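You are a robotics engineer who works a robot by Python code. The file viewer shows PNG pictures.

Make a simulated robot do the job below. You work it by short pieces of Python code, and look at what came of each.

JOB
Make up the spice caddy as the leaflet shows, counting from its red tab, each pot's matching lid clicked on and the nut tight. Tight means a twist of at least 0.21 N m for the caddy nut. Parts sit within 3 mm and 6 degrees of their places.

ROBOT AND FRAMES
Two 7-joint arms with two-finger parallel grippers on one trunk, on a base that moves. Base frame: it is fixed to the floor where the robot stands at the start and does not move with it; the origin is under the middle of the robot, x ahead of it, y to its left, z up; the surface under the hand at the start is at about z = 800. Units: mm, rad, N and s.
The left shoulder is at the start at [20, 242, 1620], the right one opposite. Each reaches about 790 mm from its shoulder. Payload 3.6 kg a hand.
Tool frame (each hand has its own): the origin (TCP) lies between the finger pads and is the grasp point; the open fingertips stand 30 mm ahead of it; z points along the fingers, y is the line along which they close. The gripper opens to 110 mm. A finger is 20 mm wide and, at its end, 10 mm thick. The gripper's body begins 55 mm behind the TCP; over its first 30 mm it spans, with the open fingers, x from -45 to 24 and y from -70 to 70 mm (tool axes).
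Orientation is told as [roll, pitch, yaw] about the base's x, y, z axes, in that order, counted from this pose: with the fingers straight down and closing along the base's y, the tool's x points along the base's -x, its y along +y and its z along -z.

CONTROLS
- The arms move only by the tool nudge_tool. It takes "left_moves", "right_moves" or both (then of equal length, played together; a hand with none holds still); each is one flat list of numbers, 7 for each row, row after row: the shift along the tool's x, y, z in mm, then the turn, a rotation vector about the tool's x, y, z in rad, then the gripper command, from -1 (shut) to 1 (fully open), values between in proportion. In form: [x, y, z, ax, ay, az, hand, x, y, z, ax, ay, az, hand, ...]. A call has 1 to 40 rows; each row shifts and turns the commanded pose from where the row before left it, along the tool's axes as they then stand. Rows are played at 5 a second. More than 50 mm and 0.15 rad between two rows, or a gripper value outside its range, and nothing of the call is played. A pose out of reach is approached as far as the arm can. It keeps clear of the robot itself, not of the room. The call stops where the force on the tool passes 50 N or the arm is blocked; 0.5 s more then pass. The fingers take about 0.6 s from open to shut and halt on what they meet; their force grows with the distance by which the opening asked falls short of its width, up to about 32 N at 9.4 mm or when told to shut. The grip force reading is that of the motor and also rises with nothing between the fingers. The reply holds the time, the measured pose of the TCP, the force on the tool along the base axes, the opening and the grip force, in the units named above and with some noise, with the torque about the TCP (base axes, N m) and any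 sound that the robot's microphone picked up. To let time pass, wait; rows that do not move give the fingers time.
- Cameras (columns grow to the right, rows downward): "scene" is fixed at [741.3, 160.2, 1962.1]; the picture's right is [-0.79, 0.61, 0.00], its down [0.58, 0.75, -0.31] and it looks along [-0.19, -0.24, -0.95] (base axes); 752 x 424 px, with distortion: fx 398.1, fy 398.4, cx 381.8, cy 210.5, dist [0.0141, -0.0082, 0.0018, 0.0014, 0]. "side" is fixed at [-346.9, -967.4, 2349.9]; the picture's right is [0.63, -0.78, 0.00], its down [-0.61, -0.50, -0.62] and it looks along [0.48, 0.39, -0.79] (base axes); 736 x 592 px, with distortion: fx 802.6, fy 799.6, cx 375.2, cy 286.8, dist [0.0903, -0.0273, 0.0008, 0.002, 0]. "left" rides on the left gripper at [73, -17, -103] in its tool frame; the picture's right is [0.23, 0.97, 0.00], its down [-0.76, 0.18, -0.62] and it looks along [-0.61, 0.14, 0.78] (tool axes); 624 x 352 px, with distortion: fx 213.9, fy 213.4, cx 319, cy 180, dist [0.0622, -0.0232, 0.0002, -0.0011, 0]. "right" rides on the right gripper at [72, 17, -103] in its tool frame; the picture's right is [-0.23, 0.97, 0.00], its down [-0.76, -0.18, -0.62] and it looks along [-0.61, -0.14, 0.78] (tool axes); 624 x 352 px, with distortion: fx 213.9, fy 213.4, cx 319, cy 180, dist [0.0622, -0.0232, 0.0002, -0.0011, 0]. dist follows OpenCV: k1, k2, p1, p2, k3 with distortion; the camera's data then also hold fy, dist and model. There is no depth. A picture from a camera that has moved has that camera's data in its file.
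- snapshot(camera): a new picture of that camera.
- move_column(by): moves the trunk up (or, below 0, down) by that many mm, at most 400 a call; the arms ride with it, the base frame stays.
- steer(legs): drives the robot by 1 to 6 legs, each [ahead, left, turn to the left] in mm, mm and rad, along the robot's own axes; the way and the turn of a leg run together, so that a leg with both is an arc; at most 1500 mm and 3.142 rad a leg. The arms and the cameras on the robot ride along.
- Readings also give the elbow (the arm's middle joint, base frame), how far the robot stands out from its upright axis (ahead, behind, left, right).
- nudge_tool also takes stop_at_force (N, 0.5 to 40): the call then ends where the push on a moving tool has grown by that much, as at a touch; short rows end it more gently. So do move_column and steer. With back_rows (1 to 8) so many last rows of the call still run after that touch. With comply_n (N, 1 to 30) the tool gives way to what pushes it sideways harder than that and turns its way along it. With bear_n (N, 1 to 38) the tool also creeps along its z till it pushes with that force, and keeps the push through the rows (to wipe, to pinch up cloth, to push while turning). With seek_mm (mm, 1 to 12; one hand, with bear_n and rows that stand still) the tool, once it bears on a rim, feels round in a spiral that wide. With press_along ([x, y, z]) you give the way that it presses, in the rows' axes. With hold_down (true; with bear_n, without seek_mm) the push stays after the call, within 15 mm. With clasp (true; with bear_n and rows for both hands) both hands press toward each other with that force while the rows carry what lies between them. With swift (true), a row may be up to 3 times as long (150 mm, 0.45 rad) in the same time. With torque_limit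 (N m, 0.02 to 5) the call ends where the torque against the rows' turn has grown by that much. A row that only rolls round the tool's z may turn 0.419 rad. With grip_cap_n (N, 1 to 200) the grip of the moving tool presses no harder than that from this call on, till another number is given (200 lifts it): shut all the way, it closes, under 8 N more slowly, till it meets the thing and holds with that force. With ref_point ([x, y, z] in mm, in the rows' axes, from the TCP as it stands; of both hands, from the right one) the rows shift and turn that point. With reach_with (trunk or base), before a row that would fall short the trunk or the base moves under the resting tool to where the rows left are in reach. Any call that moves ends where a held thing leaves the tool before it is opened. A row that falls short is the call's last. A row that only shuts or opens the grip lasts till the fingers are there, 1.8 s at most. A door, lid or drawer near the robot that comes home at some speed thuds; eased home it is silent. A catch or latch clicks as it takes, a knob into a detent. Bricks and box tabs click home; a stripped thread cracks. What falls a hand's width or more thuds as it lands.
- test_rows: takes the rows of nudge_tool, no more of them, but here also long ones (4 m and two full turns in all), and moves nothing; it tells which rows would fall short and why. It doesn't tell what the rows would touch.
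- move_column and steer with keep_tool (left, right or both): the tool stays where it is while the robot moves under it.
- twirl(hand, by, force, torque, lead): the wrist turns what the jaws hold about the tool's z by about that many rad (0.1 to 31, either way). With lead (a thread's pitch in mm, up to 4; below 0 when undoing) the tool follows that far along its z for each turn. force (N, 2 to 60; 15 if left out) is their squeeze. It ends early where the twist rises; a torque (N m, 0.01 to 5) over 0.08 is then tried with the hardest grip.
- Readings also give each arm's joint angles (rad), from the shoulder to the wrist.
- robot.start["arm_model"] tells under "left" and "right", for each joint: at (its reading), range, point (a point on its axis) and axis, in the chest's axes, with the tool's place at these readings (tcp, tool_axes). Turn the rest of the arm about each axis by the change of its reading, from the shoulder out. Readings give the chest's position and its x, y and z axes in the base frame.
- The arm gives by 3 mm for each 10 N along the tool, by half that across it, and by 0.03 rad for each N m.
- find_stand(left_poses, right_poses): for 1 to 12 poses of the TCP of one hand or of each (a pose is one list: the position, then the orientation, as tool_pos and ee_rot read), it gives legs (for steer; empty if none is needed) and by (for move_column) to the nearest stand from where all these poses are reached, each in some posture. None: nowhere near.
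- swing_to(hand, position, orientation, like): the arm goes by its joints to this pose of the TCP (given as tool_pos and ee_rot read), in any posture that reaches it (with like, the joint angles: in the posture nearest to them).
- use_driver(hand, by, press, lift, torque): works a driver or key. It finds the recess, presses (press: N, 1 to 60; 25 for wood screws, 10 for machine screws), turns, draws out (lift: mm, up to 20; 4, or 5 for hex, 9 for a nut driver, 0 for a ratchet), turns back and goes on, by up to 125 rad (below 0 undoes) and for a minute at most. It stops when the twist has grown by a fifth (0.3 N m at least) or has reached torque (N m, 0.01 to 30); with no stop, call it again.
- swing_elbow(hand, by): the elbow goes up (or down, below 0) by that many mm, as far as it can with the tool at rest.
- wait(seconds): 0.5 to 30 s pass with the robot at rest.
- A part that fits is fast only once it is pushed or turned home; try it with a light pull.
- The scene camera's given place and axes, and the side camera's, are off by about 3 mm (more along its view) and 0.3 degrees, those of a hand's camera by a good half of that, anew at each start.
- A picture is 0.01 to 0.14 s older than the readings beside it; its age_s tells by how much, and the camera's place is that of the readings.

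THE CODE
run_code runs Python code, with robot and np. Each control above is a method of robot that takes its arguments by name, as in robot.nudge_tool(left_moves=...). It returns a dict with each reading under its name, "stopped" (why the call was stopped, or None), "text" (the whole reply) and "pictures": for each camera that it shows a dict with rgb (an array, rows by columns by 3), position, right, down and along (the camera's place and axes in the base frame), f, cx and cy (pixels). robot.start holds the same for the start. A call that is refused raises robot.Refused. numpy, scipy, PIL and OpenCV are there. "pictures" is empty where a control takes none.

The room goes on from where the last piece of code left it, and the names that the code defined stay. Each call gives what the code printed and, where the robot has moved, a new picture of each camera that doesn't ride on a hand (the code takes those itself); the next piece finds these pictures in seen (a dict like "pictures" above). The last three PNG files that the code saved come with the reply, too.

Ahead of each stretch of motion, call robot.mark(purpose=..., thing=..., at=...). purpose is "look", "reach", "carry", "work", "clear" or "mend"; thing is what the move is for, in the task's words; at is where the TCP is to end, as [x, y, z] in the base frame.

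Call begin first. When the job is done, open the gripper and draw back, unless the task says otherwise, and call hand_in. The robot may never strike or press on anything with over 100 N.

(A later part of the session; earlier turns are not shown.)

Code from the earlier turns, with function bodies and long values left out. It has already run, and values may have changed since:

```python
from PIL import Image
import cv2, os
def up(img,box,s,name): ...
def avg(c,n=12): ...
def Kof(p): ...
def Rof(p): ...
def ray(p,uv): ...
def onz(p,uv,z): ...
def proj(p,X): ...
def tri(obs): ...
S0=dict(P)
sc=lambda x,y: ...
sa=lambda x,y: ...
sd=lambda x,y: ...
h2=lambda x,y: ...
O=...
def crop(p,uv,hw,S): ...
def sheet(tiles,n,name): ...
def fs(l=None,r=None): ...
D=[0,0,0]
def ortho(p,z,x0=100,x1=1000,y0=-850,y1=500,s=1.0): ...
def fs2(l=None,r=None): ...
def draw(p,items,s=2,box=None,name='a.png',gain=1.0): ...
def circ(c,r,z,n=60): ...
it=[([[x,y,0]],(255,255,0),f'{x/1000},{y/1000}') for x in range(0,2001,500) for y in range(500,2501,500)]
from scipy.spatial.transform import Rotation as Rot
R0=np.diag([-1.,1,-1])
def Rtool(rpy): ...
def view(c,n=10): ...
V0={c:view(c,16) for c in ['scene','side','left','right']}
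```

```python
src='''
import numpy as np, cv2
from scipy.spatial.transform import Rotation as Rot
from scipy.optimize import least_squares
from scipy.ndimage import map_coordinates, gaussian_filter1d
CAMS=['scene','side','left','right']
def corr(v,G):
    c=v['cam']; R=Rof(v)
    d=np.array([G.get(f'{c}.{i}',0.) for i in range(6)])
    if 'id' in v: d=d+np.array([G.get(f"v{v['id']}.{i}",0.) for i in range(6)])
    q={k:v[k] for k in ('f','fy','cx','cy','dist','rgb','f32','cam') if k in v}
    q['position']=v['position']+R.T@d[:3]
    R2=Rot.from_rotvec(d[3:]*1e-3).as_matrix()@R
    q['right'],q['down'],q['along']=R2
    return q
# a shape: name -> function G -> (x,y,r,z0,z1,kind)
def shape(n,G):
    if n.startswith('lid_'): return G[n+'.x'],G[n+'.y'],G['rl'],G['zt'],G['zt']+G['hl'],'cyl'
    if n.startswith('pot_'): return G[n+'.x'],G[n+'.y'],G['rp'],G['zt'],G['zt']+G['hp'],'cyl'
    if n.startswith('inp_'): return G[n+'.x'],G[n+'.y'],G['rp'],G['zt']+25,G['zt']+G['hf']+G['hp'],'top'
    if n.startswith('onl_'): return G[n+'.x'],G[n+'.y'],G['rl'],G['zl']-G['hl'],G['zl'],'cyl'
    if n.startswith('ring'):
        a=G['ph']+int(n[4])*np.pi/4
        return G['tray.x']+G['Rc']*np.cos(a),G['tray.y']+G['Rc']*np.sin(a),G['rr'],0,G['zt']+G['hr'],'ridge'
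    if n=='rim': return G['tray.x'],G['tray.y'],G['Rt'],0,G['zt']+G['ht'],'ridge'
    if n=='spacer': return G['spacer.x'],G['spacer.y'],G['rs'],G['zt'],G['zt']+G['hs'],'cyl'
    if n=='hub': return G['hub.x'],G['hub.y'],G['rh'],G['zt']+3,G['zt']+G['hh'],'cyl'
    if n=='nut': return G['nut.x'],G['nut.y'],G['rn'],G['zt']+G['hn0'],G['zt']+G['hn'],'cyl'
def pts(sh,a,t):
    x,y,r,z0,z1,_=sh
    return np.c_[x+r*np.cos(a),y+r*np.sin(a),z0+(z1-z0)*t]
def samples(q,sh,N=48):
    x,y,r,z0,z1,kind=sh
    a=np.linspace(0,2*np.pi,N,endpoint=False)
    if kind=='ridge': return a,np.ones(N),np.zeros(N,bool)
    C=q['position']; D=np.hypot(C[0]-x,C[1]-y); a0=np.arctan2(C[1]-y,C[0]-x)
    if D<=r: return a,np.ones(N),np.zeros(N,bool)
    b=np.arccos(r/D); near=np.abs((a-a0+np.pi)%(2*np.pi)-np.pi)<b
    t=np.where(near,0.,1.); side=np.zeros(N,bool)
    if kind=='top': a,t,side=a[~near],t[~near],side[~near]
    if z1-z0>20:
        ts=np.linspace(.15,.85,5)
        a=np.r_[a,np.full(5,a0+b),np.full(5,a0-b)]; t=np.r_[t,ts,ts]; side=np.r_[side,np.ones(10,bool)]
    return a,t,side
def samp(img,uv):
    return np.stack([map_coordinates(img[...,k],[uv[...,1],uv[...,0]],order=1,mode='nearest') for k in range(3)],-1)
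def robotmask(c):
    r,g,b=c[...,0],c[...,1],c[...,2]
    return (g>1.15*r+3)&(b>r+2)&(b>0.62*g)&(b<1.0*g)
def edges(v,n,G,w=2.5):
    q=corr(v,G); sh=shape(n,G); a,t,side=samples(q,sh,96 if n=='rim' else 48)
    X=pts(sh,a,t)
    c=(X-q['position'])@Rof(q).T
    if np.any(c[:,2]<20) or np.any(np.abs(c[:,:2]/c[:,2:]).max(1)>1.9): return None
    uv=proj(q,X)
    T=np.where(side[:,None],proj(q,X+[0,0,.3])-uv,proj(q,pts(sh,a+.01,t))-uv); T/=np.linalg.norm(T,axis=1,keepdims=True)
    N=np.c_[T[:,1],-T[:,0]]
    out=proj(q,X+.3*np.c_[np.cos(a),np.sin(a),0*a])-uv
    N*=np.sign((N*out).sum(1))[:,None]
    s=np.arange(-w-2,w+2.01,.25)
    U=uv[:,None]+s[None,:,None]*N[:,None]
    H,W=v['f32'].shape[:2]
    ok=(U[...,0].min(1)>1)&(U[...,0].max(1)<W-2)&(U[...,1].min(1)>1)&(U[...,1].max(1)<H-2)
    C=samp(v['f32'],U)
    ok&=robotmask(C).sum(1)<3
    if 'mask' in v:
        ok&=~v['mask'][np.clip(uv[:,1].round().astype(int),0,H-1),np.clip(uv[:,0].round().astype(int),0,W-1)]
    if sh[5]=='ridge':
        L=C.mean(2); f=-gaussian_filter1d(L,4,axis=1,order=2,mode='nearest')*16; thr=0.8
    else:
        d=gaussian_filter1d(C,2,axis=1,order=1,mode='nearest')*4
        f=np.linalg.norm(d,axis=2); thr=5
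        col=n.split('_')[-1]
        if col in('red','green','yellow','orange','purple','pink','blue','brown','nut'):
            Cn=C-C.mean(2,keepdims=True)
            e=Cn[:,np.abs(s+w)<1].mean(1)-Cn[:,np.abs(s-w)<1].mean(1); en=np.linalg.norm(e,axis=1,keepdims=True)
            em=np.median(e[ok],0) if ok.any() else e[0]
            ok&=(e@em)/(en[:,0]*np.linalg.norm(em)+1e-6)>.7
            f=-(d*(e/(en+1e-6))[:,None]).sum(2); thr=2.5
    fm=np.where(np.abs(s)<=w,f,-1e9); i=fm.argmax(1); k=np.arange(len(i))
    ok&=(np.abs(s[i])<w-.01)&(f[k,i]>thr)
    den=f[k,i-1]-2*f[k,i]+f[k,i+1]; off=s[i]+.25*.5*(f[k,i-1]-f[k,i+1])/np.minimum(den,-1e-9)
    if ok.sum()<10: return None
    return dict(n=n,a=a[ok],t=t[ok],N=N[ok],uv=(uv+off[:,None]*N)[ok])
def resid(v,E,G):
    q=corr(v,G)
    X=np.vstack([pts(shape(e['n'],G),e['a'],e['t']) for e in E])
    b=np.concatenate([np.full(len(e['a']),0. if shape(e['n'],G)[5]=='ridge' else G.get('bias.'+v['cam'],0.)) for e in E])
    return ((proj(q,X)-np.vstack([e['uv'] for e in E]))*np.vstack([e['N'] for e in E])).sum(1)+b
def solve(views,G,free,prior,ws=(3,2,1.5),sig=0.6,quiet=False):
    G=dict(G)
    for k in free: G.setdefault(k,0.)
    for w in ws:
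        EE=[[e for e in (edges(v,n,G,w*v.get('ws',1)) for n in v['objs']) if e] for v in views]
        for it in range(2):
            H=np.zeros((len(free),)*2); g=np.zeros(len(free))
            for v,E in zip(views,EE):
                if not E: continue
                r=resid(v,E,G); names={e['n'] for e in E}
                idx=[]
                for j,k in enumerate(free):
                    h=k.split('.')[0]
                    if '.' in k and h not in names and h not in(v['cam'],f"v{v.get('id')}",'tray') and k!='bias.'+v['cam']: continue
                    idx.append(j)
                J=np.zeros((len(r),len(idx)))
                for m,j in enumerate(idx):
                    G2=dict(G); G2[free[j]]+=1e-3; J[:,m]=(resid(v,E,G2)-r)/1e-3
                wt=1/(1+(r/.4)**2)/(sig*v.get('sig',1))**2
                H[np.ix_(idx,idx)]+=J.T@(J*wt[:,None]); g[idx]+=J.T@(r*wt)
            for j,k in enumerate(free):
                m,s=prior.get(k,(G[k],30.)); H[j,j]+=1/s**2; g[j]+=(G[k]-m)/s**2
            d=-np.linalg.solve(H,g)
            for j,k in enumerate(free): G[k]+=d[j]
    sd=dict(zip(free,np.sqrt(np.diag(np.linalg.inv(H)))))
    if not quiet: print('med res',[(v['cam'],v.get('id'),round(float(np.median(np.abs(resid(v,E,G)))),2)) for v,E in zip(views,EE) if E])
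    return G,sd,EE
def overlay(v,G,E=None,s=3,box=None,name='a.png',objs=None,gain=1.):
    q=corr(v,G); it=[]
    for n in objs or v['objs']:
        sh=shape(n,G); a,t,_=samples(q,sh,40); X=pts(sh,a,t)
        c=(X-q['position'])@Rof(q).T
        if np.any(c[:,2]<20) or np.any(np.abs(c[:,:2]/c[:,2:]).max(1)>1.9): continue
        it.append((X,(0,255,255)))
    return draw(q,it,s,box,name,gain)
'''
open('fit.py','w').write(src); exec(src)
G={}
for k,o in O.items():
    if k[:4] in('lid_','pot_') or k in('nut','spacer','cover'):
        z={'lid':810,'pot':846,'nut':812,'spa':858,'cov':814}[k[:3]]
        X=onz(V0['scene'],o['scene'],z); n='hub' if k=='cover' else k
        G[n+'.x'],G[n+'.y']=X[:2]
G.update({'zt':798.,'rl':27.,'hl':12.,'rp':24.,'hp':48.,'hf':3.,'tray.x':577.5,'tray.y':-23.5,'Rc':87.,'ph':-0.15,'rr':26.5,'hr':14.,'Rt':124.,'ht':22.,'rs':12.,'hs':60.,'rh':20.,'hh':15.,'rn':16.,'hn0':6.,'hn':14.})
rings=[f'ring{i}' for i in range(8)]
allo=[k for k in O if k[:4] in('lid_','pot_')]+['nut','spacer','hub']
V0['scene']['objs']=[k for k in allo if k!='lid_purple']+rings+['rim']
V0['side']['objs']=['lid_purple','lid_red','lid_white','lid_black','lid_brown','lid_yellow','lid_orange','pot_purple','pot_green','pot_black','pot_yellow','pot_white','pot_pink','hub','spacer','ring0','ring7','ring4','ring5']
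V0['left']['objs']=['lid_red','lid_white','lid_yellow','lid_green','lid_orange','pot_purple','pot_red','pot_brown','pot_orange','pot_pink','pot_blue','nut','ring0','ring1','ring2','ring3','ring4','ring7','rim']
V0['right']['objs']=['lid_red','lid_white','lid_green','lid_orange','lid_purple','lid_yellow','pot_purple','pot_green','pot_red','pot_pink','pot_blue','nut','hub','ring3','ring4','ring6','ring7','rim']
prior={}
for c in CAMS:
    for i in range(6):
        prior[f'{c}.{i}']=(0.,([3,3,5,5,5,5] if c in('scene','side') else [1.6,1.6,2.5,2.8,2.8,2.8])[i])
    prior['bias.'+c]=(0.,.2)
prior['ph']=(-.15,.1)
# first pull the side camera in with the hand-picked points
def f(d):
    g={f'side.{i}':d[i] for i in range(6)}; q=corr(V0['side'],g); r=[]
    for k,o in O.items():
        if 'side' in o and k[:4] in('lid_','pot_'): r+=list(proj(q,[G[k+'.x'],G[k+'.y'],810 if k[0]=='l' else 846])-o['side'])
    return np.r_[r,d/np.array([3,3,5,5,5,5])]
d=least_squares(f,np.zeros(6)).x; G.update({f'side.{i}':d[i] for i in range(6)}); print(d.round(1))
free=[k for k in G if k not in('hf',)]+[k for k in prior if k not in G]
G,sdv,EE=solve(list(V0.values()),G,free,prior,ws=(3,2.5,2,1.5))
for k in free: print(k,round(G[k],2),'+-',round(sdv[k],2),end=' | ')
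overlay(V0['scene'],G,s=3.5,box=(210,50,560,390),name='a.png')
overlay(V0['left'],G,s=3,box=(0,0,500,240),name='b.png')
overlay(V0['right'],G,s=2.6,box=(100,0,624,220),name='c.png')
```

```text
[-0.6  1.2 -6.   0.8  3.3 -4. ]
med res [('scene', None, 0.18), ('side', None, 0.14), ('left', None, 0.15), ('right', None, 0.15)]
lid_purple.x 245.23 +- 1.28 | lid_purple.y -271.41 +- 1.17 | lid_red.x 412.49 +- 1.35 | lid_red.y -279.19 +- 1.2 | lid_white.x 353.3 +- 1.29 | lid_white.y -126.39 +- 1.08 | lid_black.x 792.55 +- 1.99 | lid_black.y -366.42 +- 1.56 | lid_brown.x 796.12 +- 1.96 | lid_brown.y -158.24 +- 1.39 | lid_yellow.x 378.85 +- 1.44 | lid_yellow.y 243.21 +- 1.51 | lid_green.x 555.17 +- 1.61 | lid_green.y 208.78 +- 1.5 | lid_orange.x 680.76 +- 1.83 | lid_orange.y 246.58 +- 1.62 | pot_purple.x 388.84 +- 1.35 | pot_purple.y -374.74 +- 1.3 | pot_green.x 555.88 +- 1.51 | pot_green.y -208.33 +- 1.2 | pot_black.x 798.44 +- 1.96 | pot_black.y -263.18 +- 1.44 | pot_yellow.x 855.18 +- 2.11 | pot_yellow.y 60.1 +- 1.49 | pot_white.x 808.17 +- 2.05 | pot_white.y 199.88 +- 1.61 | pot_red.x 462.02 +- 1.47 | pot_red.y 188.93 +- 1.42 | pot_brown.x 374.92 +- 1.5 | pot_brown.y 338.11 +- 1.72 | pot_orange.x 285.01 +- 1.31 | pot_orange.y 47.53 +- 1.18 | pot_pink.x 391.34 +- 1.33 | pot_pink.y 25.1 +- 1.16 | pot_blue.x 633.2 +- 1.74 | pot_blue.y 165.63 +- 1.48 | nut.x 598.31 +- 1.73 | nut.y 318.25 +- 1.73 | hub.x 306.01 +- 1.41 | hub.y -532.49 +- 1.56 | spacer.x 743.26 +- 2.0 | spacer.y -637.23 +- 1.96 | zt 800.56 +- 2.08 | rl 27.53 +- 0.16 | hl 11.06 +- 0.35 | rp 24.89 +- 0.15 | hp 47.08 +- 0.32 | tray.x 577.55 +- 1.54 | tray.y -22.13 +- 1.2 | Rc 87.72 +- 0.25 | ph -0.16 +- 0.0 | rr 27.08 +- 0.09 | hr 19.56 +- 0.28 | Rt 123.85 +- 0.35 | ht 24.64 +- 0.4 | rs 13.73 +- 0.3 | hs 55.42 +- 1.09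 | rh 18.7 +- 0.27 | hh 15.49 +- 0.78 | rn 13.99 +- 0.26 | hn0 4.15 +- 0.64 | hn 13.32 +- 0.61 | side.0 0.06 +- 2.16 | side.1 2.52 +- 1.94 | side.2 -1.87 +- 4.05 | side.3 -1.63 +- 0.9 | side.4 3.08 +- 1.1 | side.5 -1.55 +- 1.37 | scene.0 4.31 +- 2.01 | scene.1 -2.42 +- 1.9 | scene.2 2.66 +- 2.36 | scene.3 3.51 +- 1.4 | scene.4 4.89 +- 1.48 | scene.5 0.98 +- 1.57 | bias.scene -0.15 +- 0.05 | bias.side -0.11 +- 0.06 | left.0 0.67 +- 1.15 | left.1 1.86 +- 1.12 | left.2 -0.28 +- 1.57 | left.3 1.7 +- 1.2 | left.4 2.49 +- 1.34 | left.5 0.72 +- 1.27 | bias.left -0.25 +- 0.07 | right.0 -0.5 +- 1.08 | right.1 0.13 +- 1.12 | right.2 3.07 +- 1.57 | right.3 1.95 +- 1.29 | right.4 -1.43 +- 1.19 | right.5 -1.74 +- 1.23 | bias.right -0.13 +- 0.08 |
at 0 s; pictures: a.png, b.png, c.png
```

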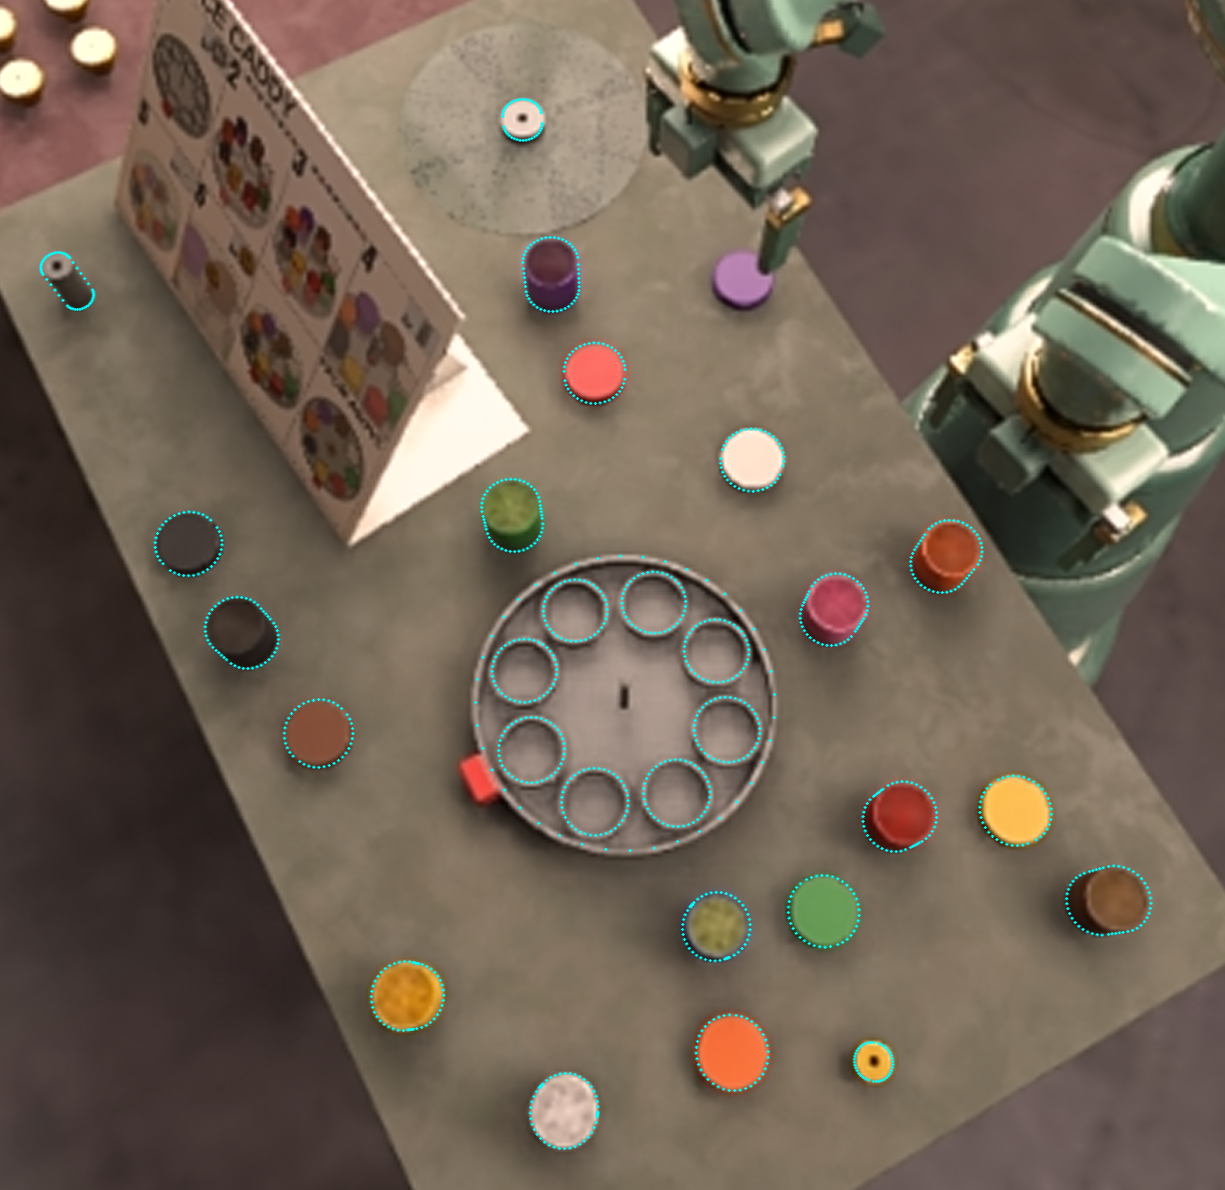

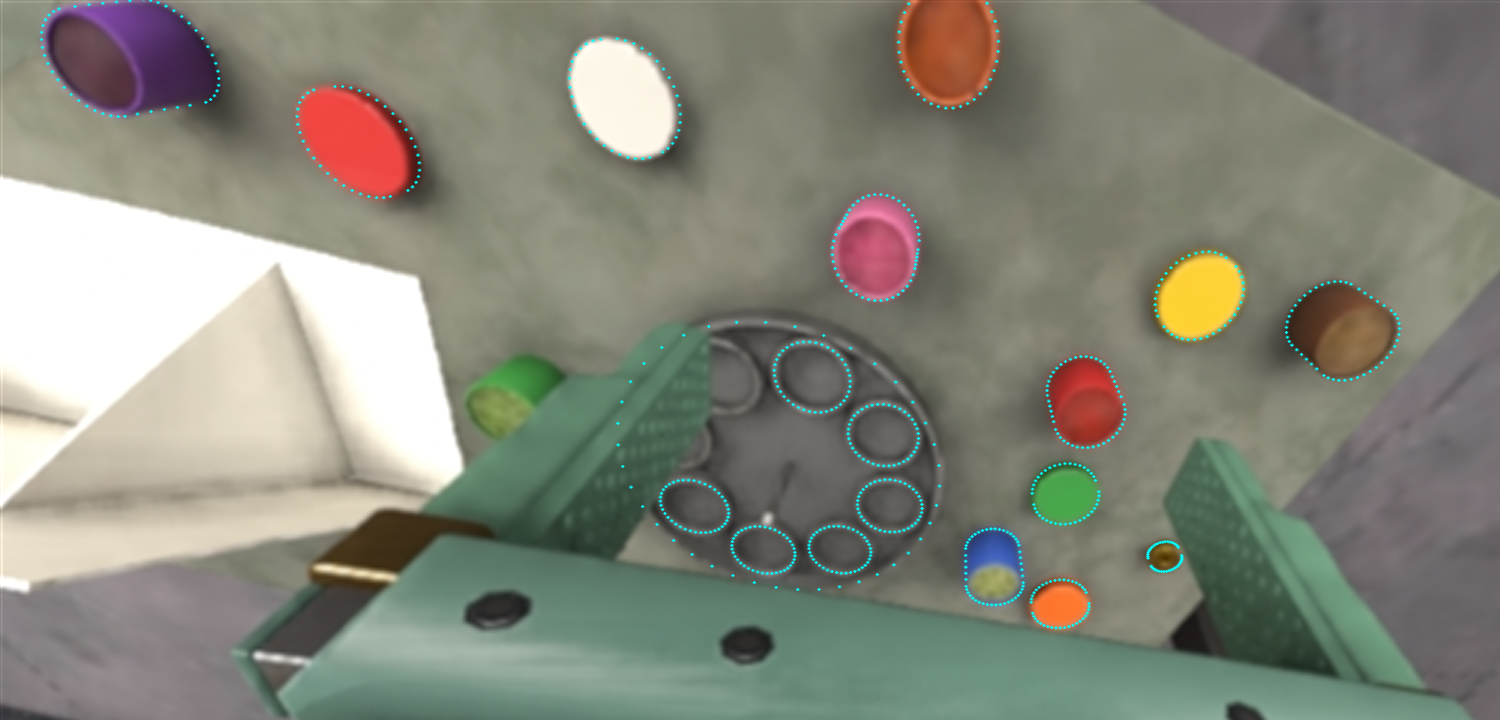

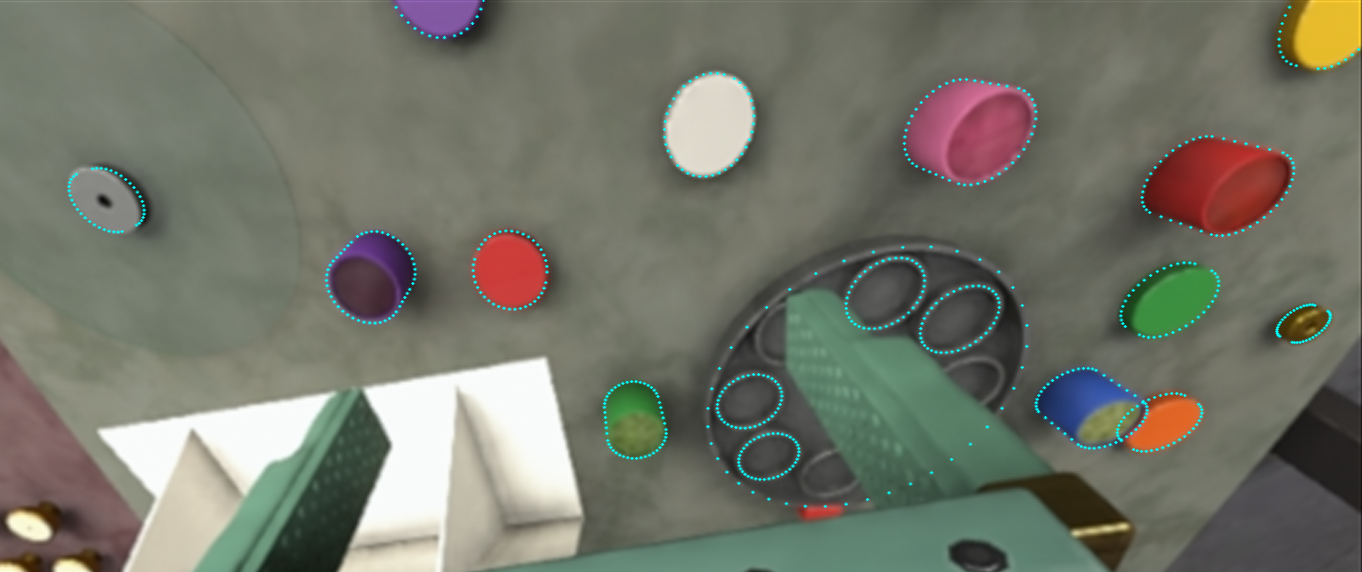

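```python
LOG=[]
def show(r,keys=None):
    LOG.append(r); global LAST; LAST=r
    print(r['text'])
robot.mark(purpose='reach',thing='purple pot and brown pot',at=[347,-218,935])
r=robot.move_column(by=-200); show(r)
a=view('left',2); b=view('right',2); print(a['position'],b['position'])
r=robot.move_column(by=-200,keep_tool='both'); show(r)
V1={c:view(c,12) for c in ['left','right']}
for c in V1: print(V1[c]['position'],V1[c]['psd'],V1[c]['along'])
sheet([V1['left']['rgb'],V1['right']['rgb']],2,'a.png')
```

```text
time_s: 3.0
left_tool_pos: [342.2, 65.3, 957.2]
left_ee_rot: [0.0, 0.001, 0.0]
left_force: [-1.0, 0.9, -0.5]
left_wrist_torque: [-0.03, 0.03, 0.02]
left_grip_width: 109.9
left_grip_force: 0.1
left_joint angles: [0.175, -0.023, -0.56, 1.637, 0.86, -2.229, 1.367]
left_elbow: [96.6, 217.9, 1114.5]
right_tool_pos: [349.1, -219.0, 933.8]
right_ee_rot: [0.001, 0.001, -0.001]
right_force: [0.2, -0.3, 0.8]
right_wrist_torque: [-0.01, -0.01, -0.02]
right_grip_width: 109.9
right_grip_force: 0.1
right_joint angles: [0.03, -0.056, -0.017, 1.714, 0.684, -2.14, 0.75]
right_elbow: [60.2, -224.2, 1107.6]
trunk travel left (down, up): [-533.0, 230.0]
robot x, y, heading: [0.8, 1.0, -0.0]
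stands out: [407.0, 270.0, 304.0, 298.0]
chest position: [6.6, 1.0, 1420.0]
chest axes: [[0.9998, 0.0, -0.0187], [0.0, 1.0, 0.0], [0.0187, 0.0, 0.9998]]
[ 270.1   48.7 1059.4] [ 274.4 -200.4 1035.6]
time_s: 3.9
left_tool_pos: [341.4, 65.0, 956.6]
left_ee_rot: [0.0, 0.001, 0.0]
left_force: [0.0, 0.0, -0.1]
left_wrist_torque: [0.02, 0.01, -0.01]
left_grip_width: 109.9
left_grip_force: 0.1
left_joint angles: [0.166, -0.042, -0.541, 1.679, 0.881, -2.3, 1.393]
left_elbow: [94.8, 214.0, 1103.6]
right_tool_pos: [349.0, -218.5, 933.9]
right_ee_rot: [0.001, 0.001, -0.001]
right_force: [0.2, 0.6, -0.1]
right_wrist_torque: [-0.02, 0.0, 0.0]
right_grip_width: 109.9
right_grip_force: 0.1
right_joint angles: [0.031, -0.077, -0.002, 1.758, 0.702, -2.204, 0.768]
right_elbow: [63.2, -220.0, 1098.4]
right hand out of reach, approached as far as the arm can: row 1
trunk travel left (down, up): [-521.0, 242.0]
robot x, y, heading: [0.8, 1.0, -0.0]
stands out: [407.0, 270.0, 302.0, 299.0]
chest position: [7.2, 0.1, 1407.2]
chest axes: [[0.9998, 0.0, -0.0216], [0.0, 1.0, 0.0001], [0.0216, -0.0001, 0.9998]]
[ 269.8   47.8 1059.6] [5.68434189e-14 7.10542736e-15 2.27373675e-13] [ 0.6063  0.1409 -0.7827]
[ 274.3 -200.  1035.7] [5.68434189e-14 0.00000000e+00 2.27373675e-13] [ 0.6074 -0.1402 -0.7819]
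at 4 s; pictures: scene, side, a.png
```

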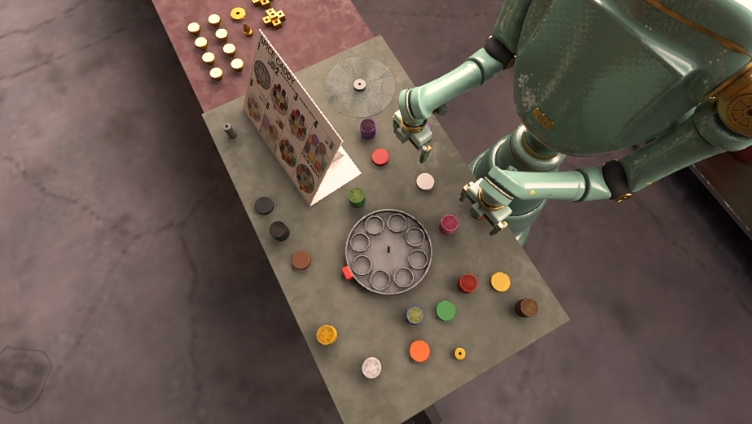

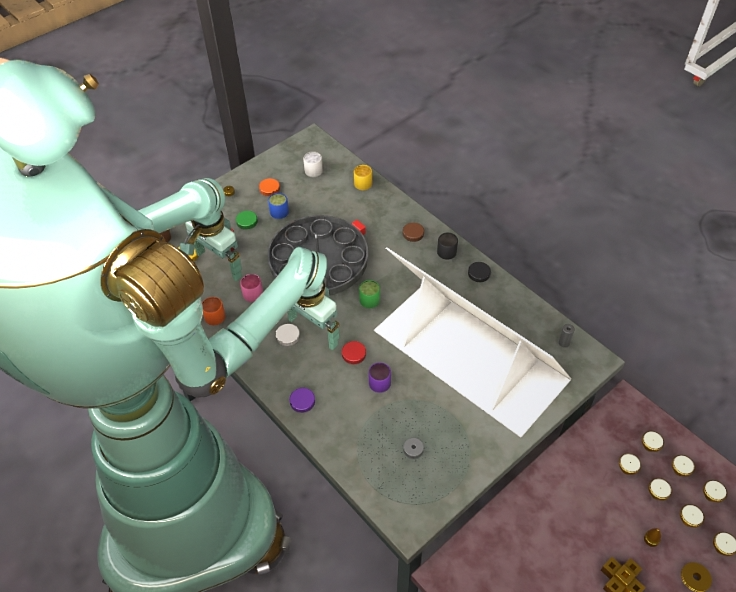

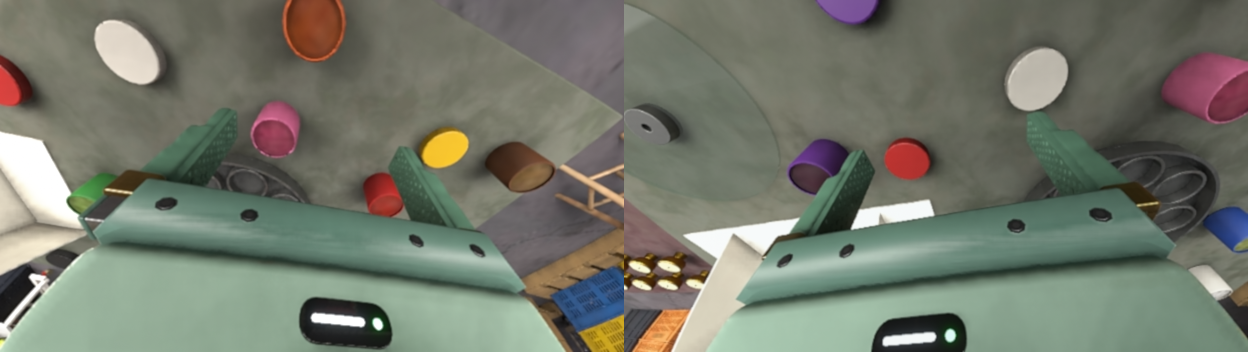

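```python
AM=robot.start['arm_model']
def fk(h,q):
    m=AM[h]; R=np.eye(3); t=np.zeros(3); pts_=[];ax=[]
    for i in range(7):
        p=np.array(m['point'][i]); a=np.array(m['axis'][i]); a=a/np.linalg.norm(a)
        pts_.append(R@p+t); ax.append(R@a)
        Ri=Rot.from_rotvec(a*(q[i]-m['at'][i])).as_matrix()
        t=R@(p-Ri@p)+t; R=R@Ri
    return R@np.array(m['tcp'])+t, R@np.array(m['tool_axes']).T, np.array(pts_), np.array(ax)
def chest(r): return np.array(r['chest position']),np.array(r['chest axes']).T
for r in [robot.start]+LOG:
    c,C=chest(r)
    for h in('left','right'):
        p,R,P_,A_=fk(h,r[h+'_joint angles']); print(h,(c+C@p-r[h+'_tool_pos']).round(1),(c+C@P_[3]-r[h+'_elbow']).round(1),Rot.from_matrix(C@R@R0.T).as_rotvec().round(4))
V0['left']['id']=0;V0['right']['id']=1
V1['left']['id']=2;V1['right']['id']=3
V1['left']['objs']=['lid_white','lid_yellow','pot_red','pot_brown','pot_orange','pot_pink','lid_red','ring4']
V1['right']['objs']=['lid_white','lid_red','lid_purple','pot_pink','pot_purple','hub','pot_blue','ring3','ring4']
s1=view('side',6); s1['objs']=['lid_green','pot_blue','pot_red','pot_orange','nut','rim']+rings
s2=view('scene',6); s2['objs']=['lid_white']
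VIEWS=list(V0.values())+list(V1.values())+[s1]
def addpv(i,s=.7,a=.7):
    for j in range(6):
        k=f'v{i}.{j}'; prior[k]=(0.,s if j<3 else a)
        if k not in free: free.append(k)
for i in range(4): addpv(i)
G,sdv,EE=solve(VIEWS,G,free,prior,ws=(3,2,1.5))
def rep(pre): print(' | '.join(f'{k} {G[k]:.2f}±{sdv.get(k,0):.2f}' for k in free if any(k.startswith(p) for p in pre)))
rep(['v','left','right','zt','tray','pot_purple','pot_brown','r','h'])
sheet([crop(s1,proj(corr(s1,G),[577,-22,840]),58,700),crop(s1,proj(corr(s1,G),[598,318,810]),15,700)],2,'a.png')
```

```text
left [0.1 0.2 1.6] [-0.2 -1.   1.7] [-0.0009 -0.0008  0.0006]
right [ 0.   0.  -1.4] [ 1.   3.  -1.5] [-0.0005  0.0012  0.001 ]
left [0.2 0.9 0.6] [2.5 2.2 1.5] [-0.0004 -0.0005  0.0014]
right [-1.   0.5  0.8] [-1.3  1.5  1.2] [-0.0001 -0.0009 -0.0008]
left [-0.5 -0.2  0.2] [ 1.5 -0.2 -0.8] [-0.0008 -0.0011  0.0008]
right [-1.6 -0.1  0. ] [-4.2  2.5 -2.2] [ 0.0012 -0.0017 -0.0013]
med res [('scene', None, 0.18), ('side', None, 0.13), ('left', 0, 0.14), ('right', 1, 0.16), ('left', 2, 0.17), ('right', 3, 0.17), ('side', None, 0.13)]
pot_purple.x 388.75±1.32 | pot_purple.y -375.14±1.24 | pot_brown.x 374.82±1.48 | pot_brown.y 338.73±1.51 | hub.x 305.79±1.39 | hub.y -532.89±1.41 | zt 799.28±1.76 | rl 27.74±0.11 | hl 11.89±0.23 | rp 25.00±0.09 | hp 47.86±0.22 | tray.x 577.46±1.44 | tray.y -22.19±1.19 | rr 27.12±0.07 | hr 20.28±0.18 | ht 25.68±0.32 | rs 13.85±0.27 | hs 56.25±1.04 | rh 18.59±0.26 | hh 16.88±0.75 | rn 14.16±0.24 | hn0 5.04±0.59 | hn 14.05±0.54 | left.0 0.77±1.14 | left.1 1.51±1.13 | left.2 0.15±1.59 | left.3 1.38±1.19 | left.4 2.36±1.23 | left.5 0.69±1.28 | right.0 -0.66±1.10 | right.1 0.14±1.12 | right.2 2.77±1.58 | right.3 2.67±1.14 | right.4 -0.09±1.15 | right.5 -1.05±1.26 | v0.0 -0.08±0.52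 | v0.1 0.03±0.53 | v0.2 -0.35±0.52 | v0.3 0.10±0.65 | v0.4 0.11±0.59 | v0.5 0.07±0.55 | v1.0 0.25±0.51 | v1.1 -0.59±0.53 | v1.2 0.20±0.53 | v1.3 -0.09±0.64 | v1.4 -0.67±0.58 | v1.5 -0.42±0.54 | v2.0 0.23±0.51 | v2.1 0.26±0.53 | v2.2 0.36±0.53 | v2.3 -0.02±0.66 | v2.4 0.04±0.59 | v2.5 -0.02±0.55 | v3.0 -0.38±0.51 | v3.1 0.61±0.53 | v3.2 0.02±0.53 | v3.3 0.26±0.65 | v3.4 0.67±0.58 | v3.5 0.35±0.54
at 4 s; pictures: a.png
```

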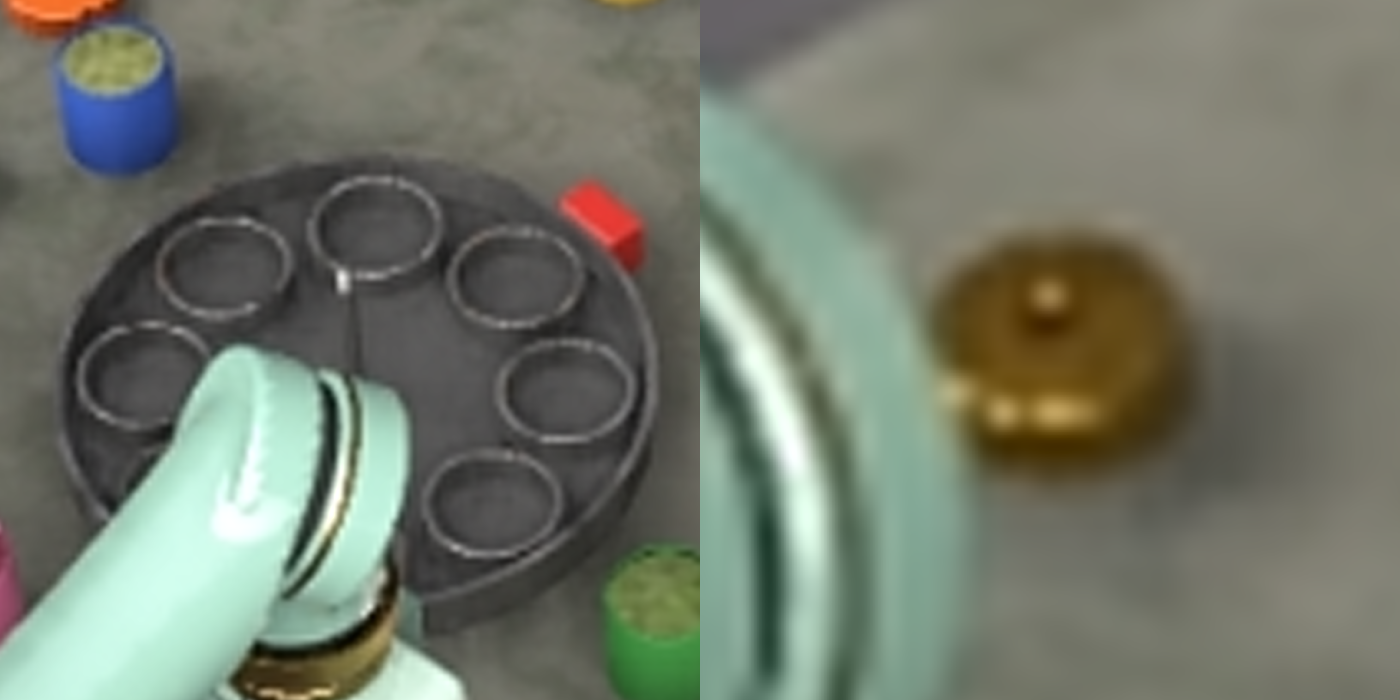

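```python
src2='''
def Rz(a): return Rot.from_euler('z',a).as_matrix()
def RY(deg,lean=0.):
    # tool orientation: yaw in degrees; lean (rad) about the tool y, >0 moves the wrist to the camera side
    return Rz(np.radians(deg))@R0@Rot.from_rotvec([0,-lean,0]).as_matrix()
def meas(r,h): return np.array(r[h+'_tool_pos'],float),Rtool(r[h+'_ee_rot'])
def yawof(R): return np.degrees(np.arctan2(-R[0,1],R[1,1]))
def wcmd(w): return float(np.clip(w/55-1,-1,1))
def smooth(x): x=np.clip(x,0,1); return x*x*(3-2*x)
def dense(W,rad):
    W=[np.array(w,float) for w in W]
    W=[W[0]]+[b for a,b in zip(W,W[1:]) if np.linalg.norm(b-a)>1e-6]
    if len(W)==1: return np.array([W[0],W[0]+[0,0,1e-6]])
    if np.isscalar(rad): rad=[rad]*len(W)
    out=[W[0]]
    for i in range(1,len(W)-1):
        a,b,c=W[i-1:i+2]; la,lc=np.linalg.norm(b-a),np.linalg.norm(c-b)
        ra=min(rad[i-1],la*(.5 if i>1 else .9)); rc=min(rad[i-1]*1.5,lc*(.5 if i<len(W)-2 else .9))
        if lc<la: ra,rc=min(rad[i-1]*1.5,la*(.5 if i>1 else .9)),min(rad[i-1],lc*(.5 if i<len(W)-2 else .9))
        p,q=b+(a-b)/la*ra,b+(c-b)/lc*rc
        out+=[(1-t)**2*p+2*t*(1-t)*b+t*t*q for t in np.linspace(0,1,20)]
    out.append(W[-1]); out=np.array(out)
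    s=np.r_[0,np.cumsum(np.linalg.norm(np.diff(out,axis=0),axis=1))]
    ss=np.linspace(0,s[-1],max(int(s[-1]*2),20))
    return np.stack([np.interp(ss,s,out[:,k]) for k in range(3)],1)
def plan(h,W,R=None,w=None,rad=35,turn=(0.,1.),wspan=(0.,1.),vmax=42.,acc=14.,dyaw=None,n=None):
    """poses per row from the commanded pose through way points W; turn/wspan: part of the path (fractions) for turning and opening"""
    p0,Ra,w0=C[h]; R=Ra if R is None else R; w=w0 if w is None else w
    X=dense([p0]+list(W),rad); ds=np.linalg.norm(np.diff(X,axis=0),axis=1); s=np.r_[0,np.cumsum(ds)]; f=s/s[-1]
    dy=(yawof(R)-yawof(Ra)+180)%360-180 if dyaw is None else dyaw
    rest=Rot.from_matrix((Rz(np.radians(dy))@Ra).T@R).as_rotvec()
    ang=np.hypot(np.radians(dy),np.linalg.norm(rest))
    ramp=lambda x:(lambda y:.5*y+.5*smooth(y))(np.clip(x,0,1))
    g=ramp((f-turn[0])/(turn[1]-turn[0]))
    dg=np.abs(np.diff(g))*ang/np.maximum(ds,1e-12)
    v=np.minimum(vmax,0.135/np.maximum(dg,1e-12))
    T=np.diff(X,axis=0)/np.maximum(ds,1e-12)[:,None]; k=np.r_[0,np.linalg.norm(np.diff(T,axis=0),axis=1)]/np.maximum(ds,1e-12)
    k=gaussian_filter1d(k,6); v=np.minimum(v,np.sqrt(1.3*acc/np.maximum(k,1e-6)))
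    v=np.r_[0,np.minimum(v[1:],v[:-1]),0]
    for i in range(1,len(v)): v[i]=min(v[i],np.sqrt(v[i-1]**2+2*acc*ds[i-1]))
    for i in range(len(v)-2,-1,-1): v[i]=min(v[i],np.sqrt(v[i+1]**2+2*acc*ds[i]))
    t=np.r_[0,np.cumsum(2*ds/np.maximum(v[1:]+v[:-1],1e-12))]
    N=max(int(np.ceil(t[-1])),n or 1); fs_=np.interp(np.linspace(0,t[-1],N+1)[1:],t,f)
    out=[]
    for x in fs_:
        gi=np.interp(x,f,g)
        out.append((np.array([np.interp(x,f,X[:,k]) for k in range(3)]),Rz(np.radians(dy)*gi)@Ra@Rot.from_rotvec(rest*gi).as_matrix(),w0+(w-w0)*np.clip((x-wspan[0])/(wspan[1]-wspan[0]),0,1)))
    return out
def rows(h,poses):
    p,R,_=C[h]; o=[]
    for q,Q,w in poses:
        o+=[*(R.T@(q-p)),*Rot.from_matrix(R.T@Q).as_rotvec(),wcmd(w)]; p,R=q,Q
    return [float(x) for x in o]
def hold(poses,n=1,w=None):
    p,R,w0=poses[-1]; return list(poses)+[(p,R,w0 if w is None else w)]*n
def kwrows(PL):
    n=max(len(p) for p in PL.values())
    PL={h:hold(p,n-len(p)) for h,p in PL.items()}
    return PL,{h+'_moves':rows(h,p) for h,p in PL.items()}
def test(**PL):
    PL,kw=kwrows(PL); t=robot.test_rows(**kw)['text']; print('test',{h:len(p) for h,p in PL.items()},t); return 'fall short' not in t or 'no row' in t.lower()
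def brief(r,hs):
    global LAST; LAST=r; LOG.append(r)
    for h in hs:
        p,R=meas(r,h)
        print(f"{h}: pos {p} err {(p-C[h][0]).round(1)} rot err {(Rot.from_matrix(R@C[h][1].T).as_rotvec()*1e3).round(0)} yaw {yawof(R):.1f} F {r[h+'_force']} T {r[h+'_wrist_torque']} w {r[h+'_grip_width']} gf {r[h+'_grip_force']} elbow {r[h+'_elbow']} q {r[h+'_joint angles']}")
    extra=[l for l in r['text'].split('\\n') if not l.startswith(('left_','right_','time_s','trunk travel','robot x','stands out','chest'))]
    print('t',r['time_s'],'chest',r['chest position'],'stopped',r['stopped'],extra)
def go(opts=None,**PL):
    PL,kw=kwrows(PL); r=robot.nudge_tool(**kw,**(opts or {}))
    for h,p in PL.items(): C[h]=p[-1]
    brief(r,list(PL))
    if r['stopped'] or 'out of reach' in r['text']:
        for h in PL: resync(r,h)
    return r
def resync(r,h,w=None):
    p,R=meas(r,h); C[h]=(p,R,C[h][2] if w is None else w)
'''
open('mov.py','w').write(src2); exec(src2)
C={'left':(np.array([341.8,65.0,956.5]),RY(0),110.),'right':(np.array([348.0,-218.4,933.6]),RY(0),110.)}
xy=lambda n:np.array([G[n+'.x'],G[n+'.y']])
ring=lambda i:np.array(shape(f'ring{i}',G)[:2])
RING=dict(yellow=0,red=1,green=2,white=3,brown=4,purple=5,orange=6,black=7)
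print({k:ring(i).round(1) for k,i in RING.items()})
print(RY(0,.2)[:,2])
pl=plan('left',[[*xy('pot_brown'),925],[*xy('pot_brown'),900]],RY(-35),74,turn=(0,.9))
pr=plan('right',[[*xy('pot_purple'),920],[*xy('pot_purple'),900]],RY(5),74,turn=(0,.9),n=len(pl))
test(left=pl,right=pr)
print(np.array(rows('left',pl)).reshape(-1,7).round(2))
cs,cd=corr(V0['scene'],G),corr(V0['side'],G)
for k in ['leaf_base1','leaf_top1','leaf_top2','leaf_b3','table_c2']:
    print(k,tri([(corr(V0[c],G),uv) for c,uv in O[k].items()]))
```

```text
{'yellow': array([664.1, -36. ]), 'red': array([648.5,  29.3]), 'green': array([591.3,  64.5]), 'white': array([525.9,  48.9]), 'brown': array([490.8,  -8.4]), 'purple': array([506.4, -73.7]), 'orange': array([ 563.6, -108.9]), 'black': array([629. , -93.3])}
[ 0.19866933  0.         -0.98006658]
test {'left': 10, 'right': 10} every row is in reach
[[-8.300e-01  6.890e+00  7.900e-01  0.000e+00  0.000e+00  1.000e-02
   9.800e-01]
 [-2.310e+00  2.070e+01  2.380e+00  0.000e+00  0.000e+00  3.000e-02
   9.400e-01]
 [-2.700e+00  3.460e+01  3.970e+00  0.000e+00  0.000e+00  8.000e-02
   8.600e-01]
 [-1.200e-01  4.169e+01  4.760e+00  0.000e+00  0.000e+00  1.100e-01
   7.600e-01]
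 [ 4.530e+00  4.144e+01  4.760e+00  0.000e+00  0.000e+00  1.200e-01
   6.700e-01]
 [ 9.510e+00  4.059e+01  4.760e+00  0.000e+00  0.000e+00  1.200e-01
   5.800e-01]
 [ 1.412e+01  3.917e+01  4.830e+00  0.000e+00  0.000e+00  1.000e-01
   4.800e-01]
 [ 1.388e+01  2.940e+01  8.880e+00  0.000e+00  0.000e+00  5.000e-02
   4.100e-01]
 [ 6.350e+00  1.187e+01  1.442e+01  0.000e+00  0.000e+00  0.000e+00
   3.600e-01]
 [ 2.600e-01  4.900e-01  6.940e+00  0.000e+00  0.000e+00  0.000e+00
   3.500e-01]]
leaf_base1 (array([ 491.55292289, -272.75579452,  798.9001404 ]), [0.6, 0.7, 1.5, 0.7])
leaf_top1 (array([ 532.07332772, -274.68720785, 1062.57196669]), [1.0, 1.0])
leaf_top2 (array([ 514.57761231, -692.26158345, 1063.14394717]), [0.7, 1.5, 1.0])
leaf_b3 (array([ 666.21280948, -699.99285326,  800.69041237]), [1.2, 1.2])
table_c2 (array([ 785.06444622, -769.51040516,  795.7637455 ]), [0.2, 0.2])
at 4 s; pictures: scene, side
```

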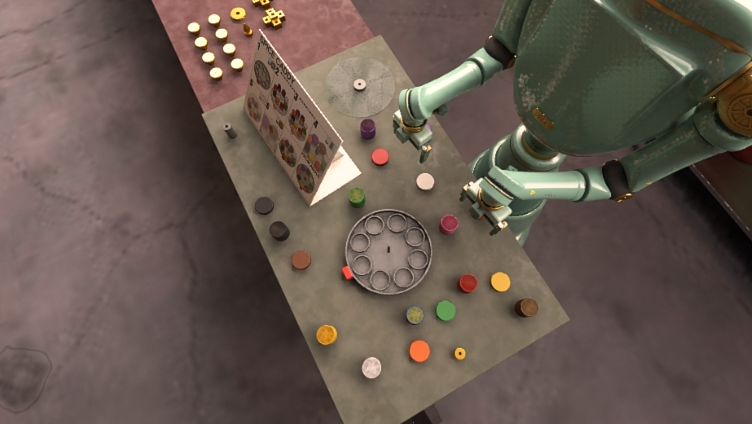

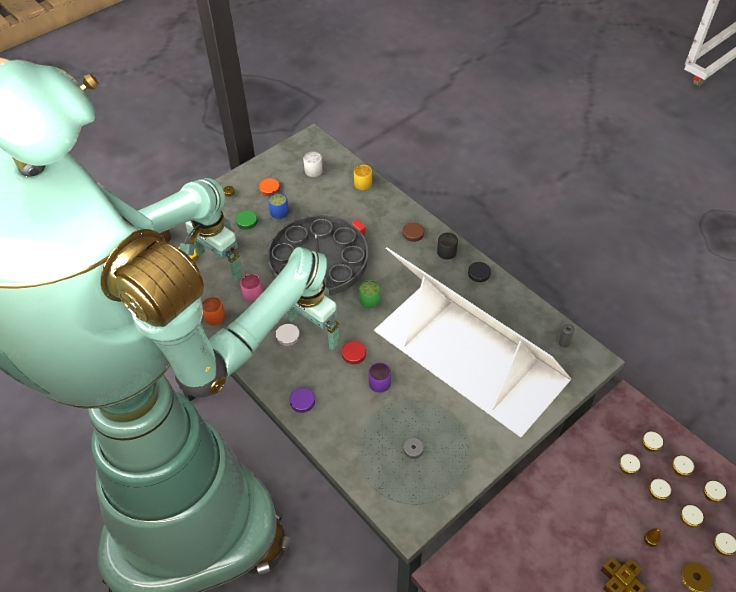

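```python
robot.mark(purpose='reach',thing='purple pot (right hand) and brown pot (left hand)',at=[*xy('pot_purple'),900])
r=go(left=pl,right=pr)
Va={c:view(c,10) for c in ['left','right']}
r=robot.move_column(by=-140,keep_tool='both'); brief(r,['left','right']); print(r['chest axes'])
Vb={c:view(c,10) for c in ['left','right']}
for c in Va: print(Va[c]['position'],Vb[c]['position'])
sheet([Vb['left']['rgb'],Vb['right']['rgb']],2,'a.png')
```

```text
left: pos [375.1 338.8 898.4] err [ 0.3  0.1 -1.6] rot err [ 1. -1.  2.] yaw -34.9 F [0.2, 0.7, 0.1] T [0.02, 0.01, -0.02] w 74.6 gf 0.0 elbow [94.3, 396.8, 1142.6] q [0.175, 0.546, -0.353, 1.491, 1.114, -1.77, 0.195]
right: pos [ 391.5 -376.2  899.8] err [ 2.8 -1.1 -0.2] rot err [-0.  1.  2.] yaw 5.1 F [-1.0, -0.7, -0.5] T [-0.02, -0.03, 0.02] w 73.6 gf 0.0 elbow [108.4, -319.6, 1116.0] q [0.192, 0.241, 0.134, 1.382, 0.838, -1.936, 0.365]
t 6.5 chest [7.4, 0.3, 1407.2] stopped None ["left joints allow a turn about the tool's z of: [3.316, -3.316]", "right joints allow a turn about the tool's z of: [2.618, -3.665]"]
left: pos [373.6 338.3 900.8] err [-1.2 -0.4  0.8] rot err [ 2. -2.  2.] yaw -34.9 F [0.1, 0.4, 0.2] T [0.01, 0.02, 0.0] w 74.6 gf 0.0 elbow [110.5, 450.6, 1044.9] q [0.234, 0.766, -0.284, 1.965, 1.616, -2.264, 0.691]
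right: pos [ 389.8 -376.1  900.9] err [ 1.1 -1.   0.9] rot err [ 0. -1.  2.] yaw 5.1 F [-0.7, 0.3, 0.0] T [-0.02, 0.02, -0.03] w 73.6 gf 0.1 elbow [174.9, -215.9, 982.0] q [0.412, -0.126, 0.564, 1.862, 0.983, -2.862, 0.543]
t 9.2 chest [30.6, -0.9, 1268.2] stopped None []
[[0.9965, 0.0, -0.0839], [0.0, 1.0, 0.0001], [0.0839, -0.0001, 0.9965]]
[ 306.1  366.2 1000.5] [ 305.7  365.7 1003.1]
[ 317.  -365.  1003.5] [ 316.1 -365.5 1003.6]
at 9 s; pictures: scene, side, a.png
```

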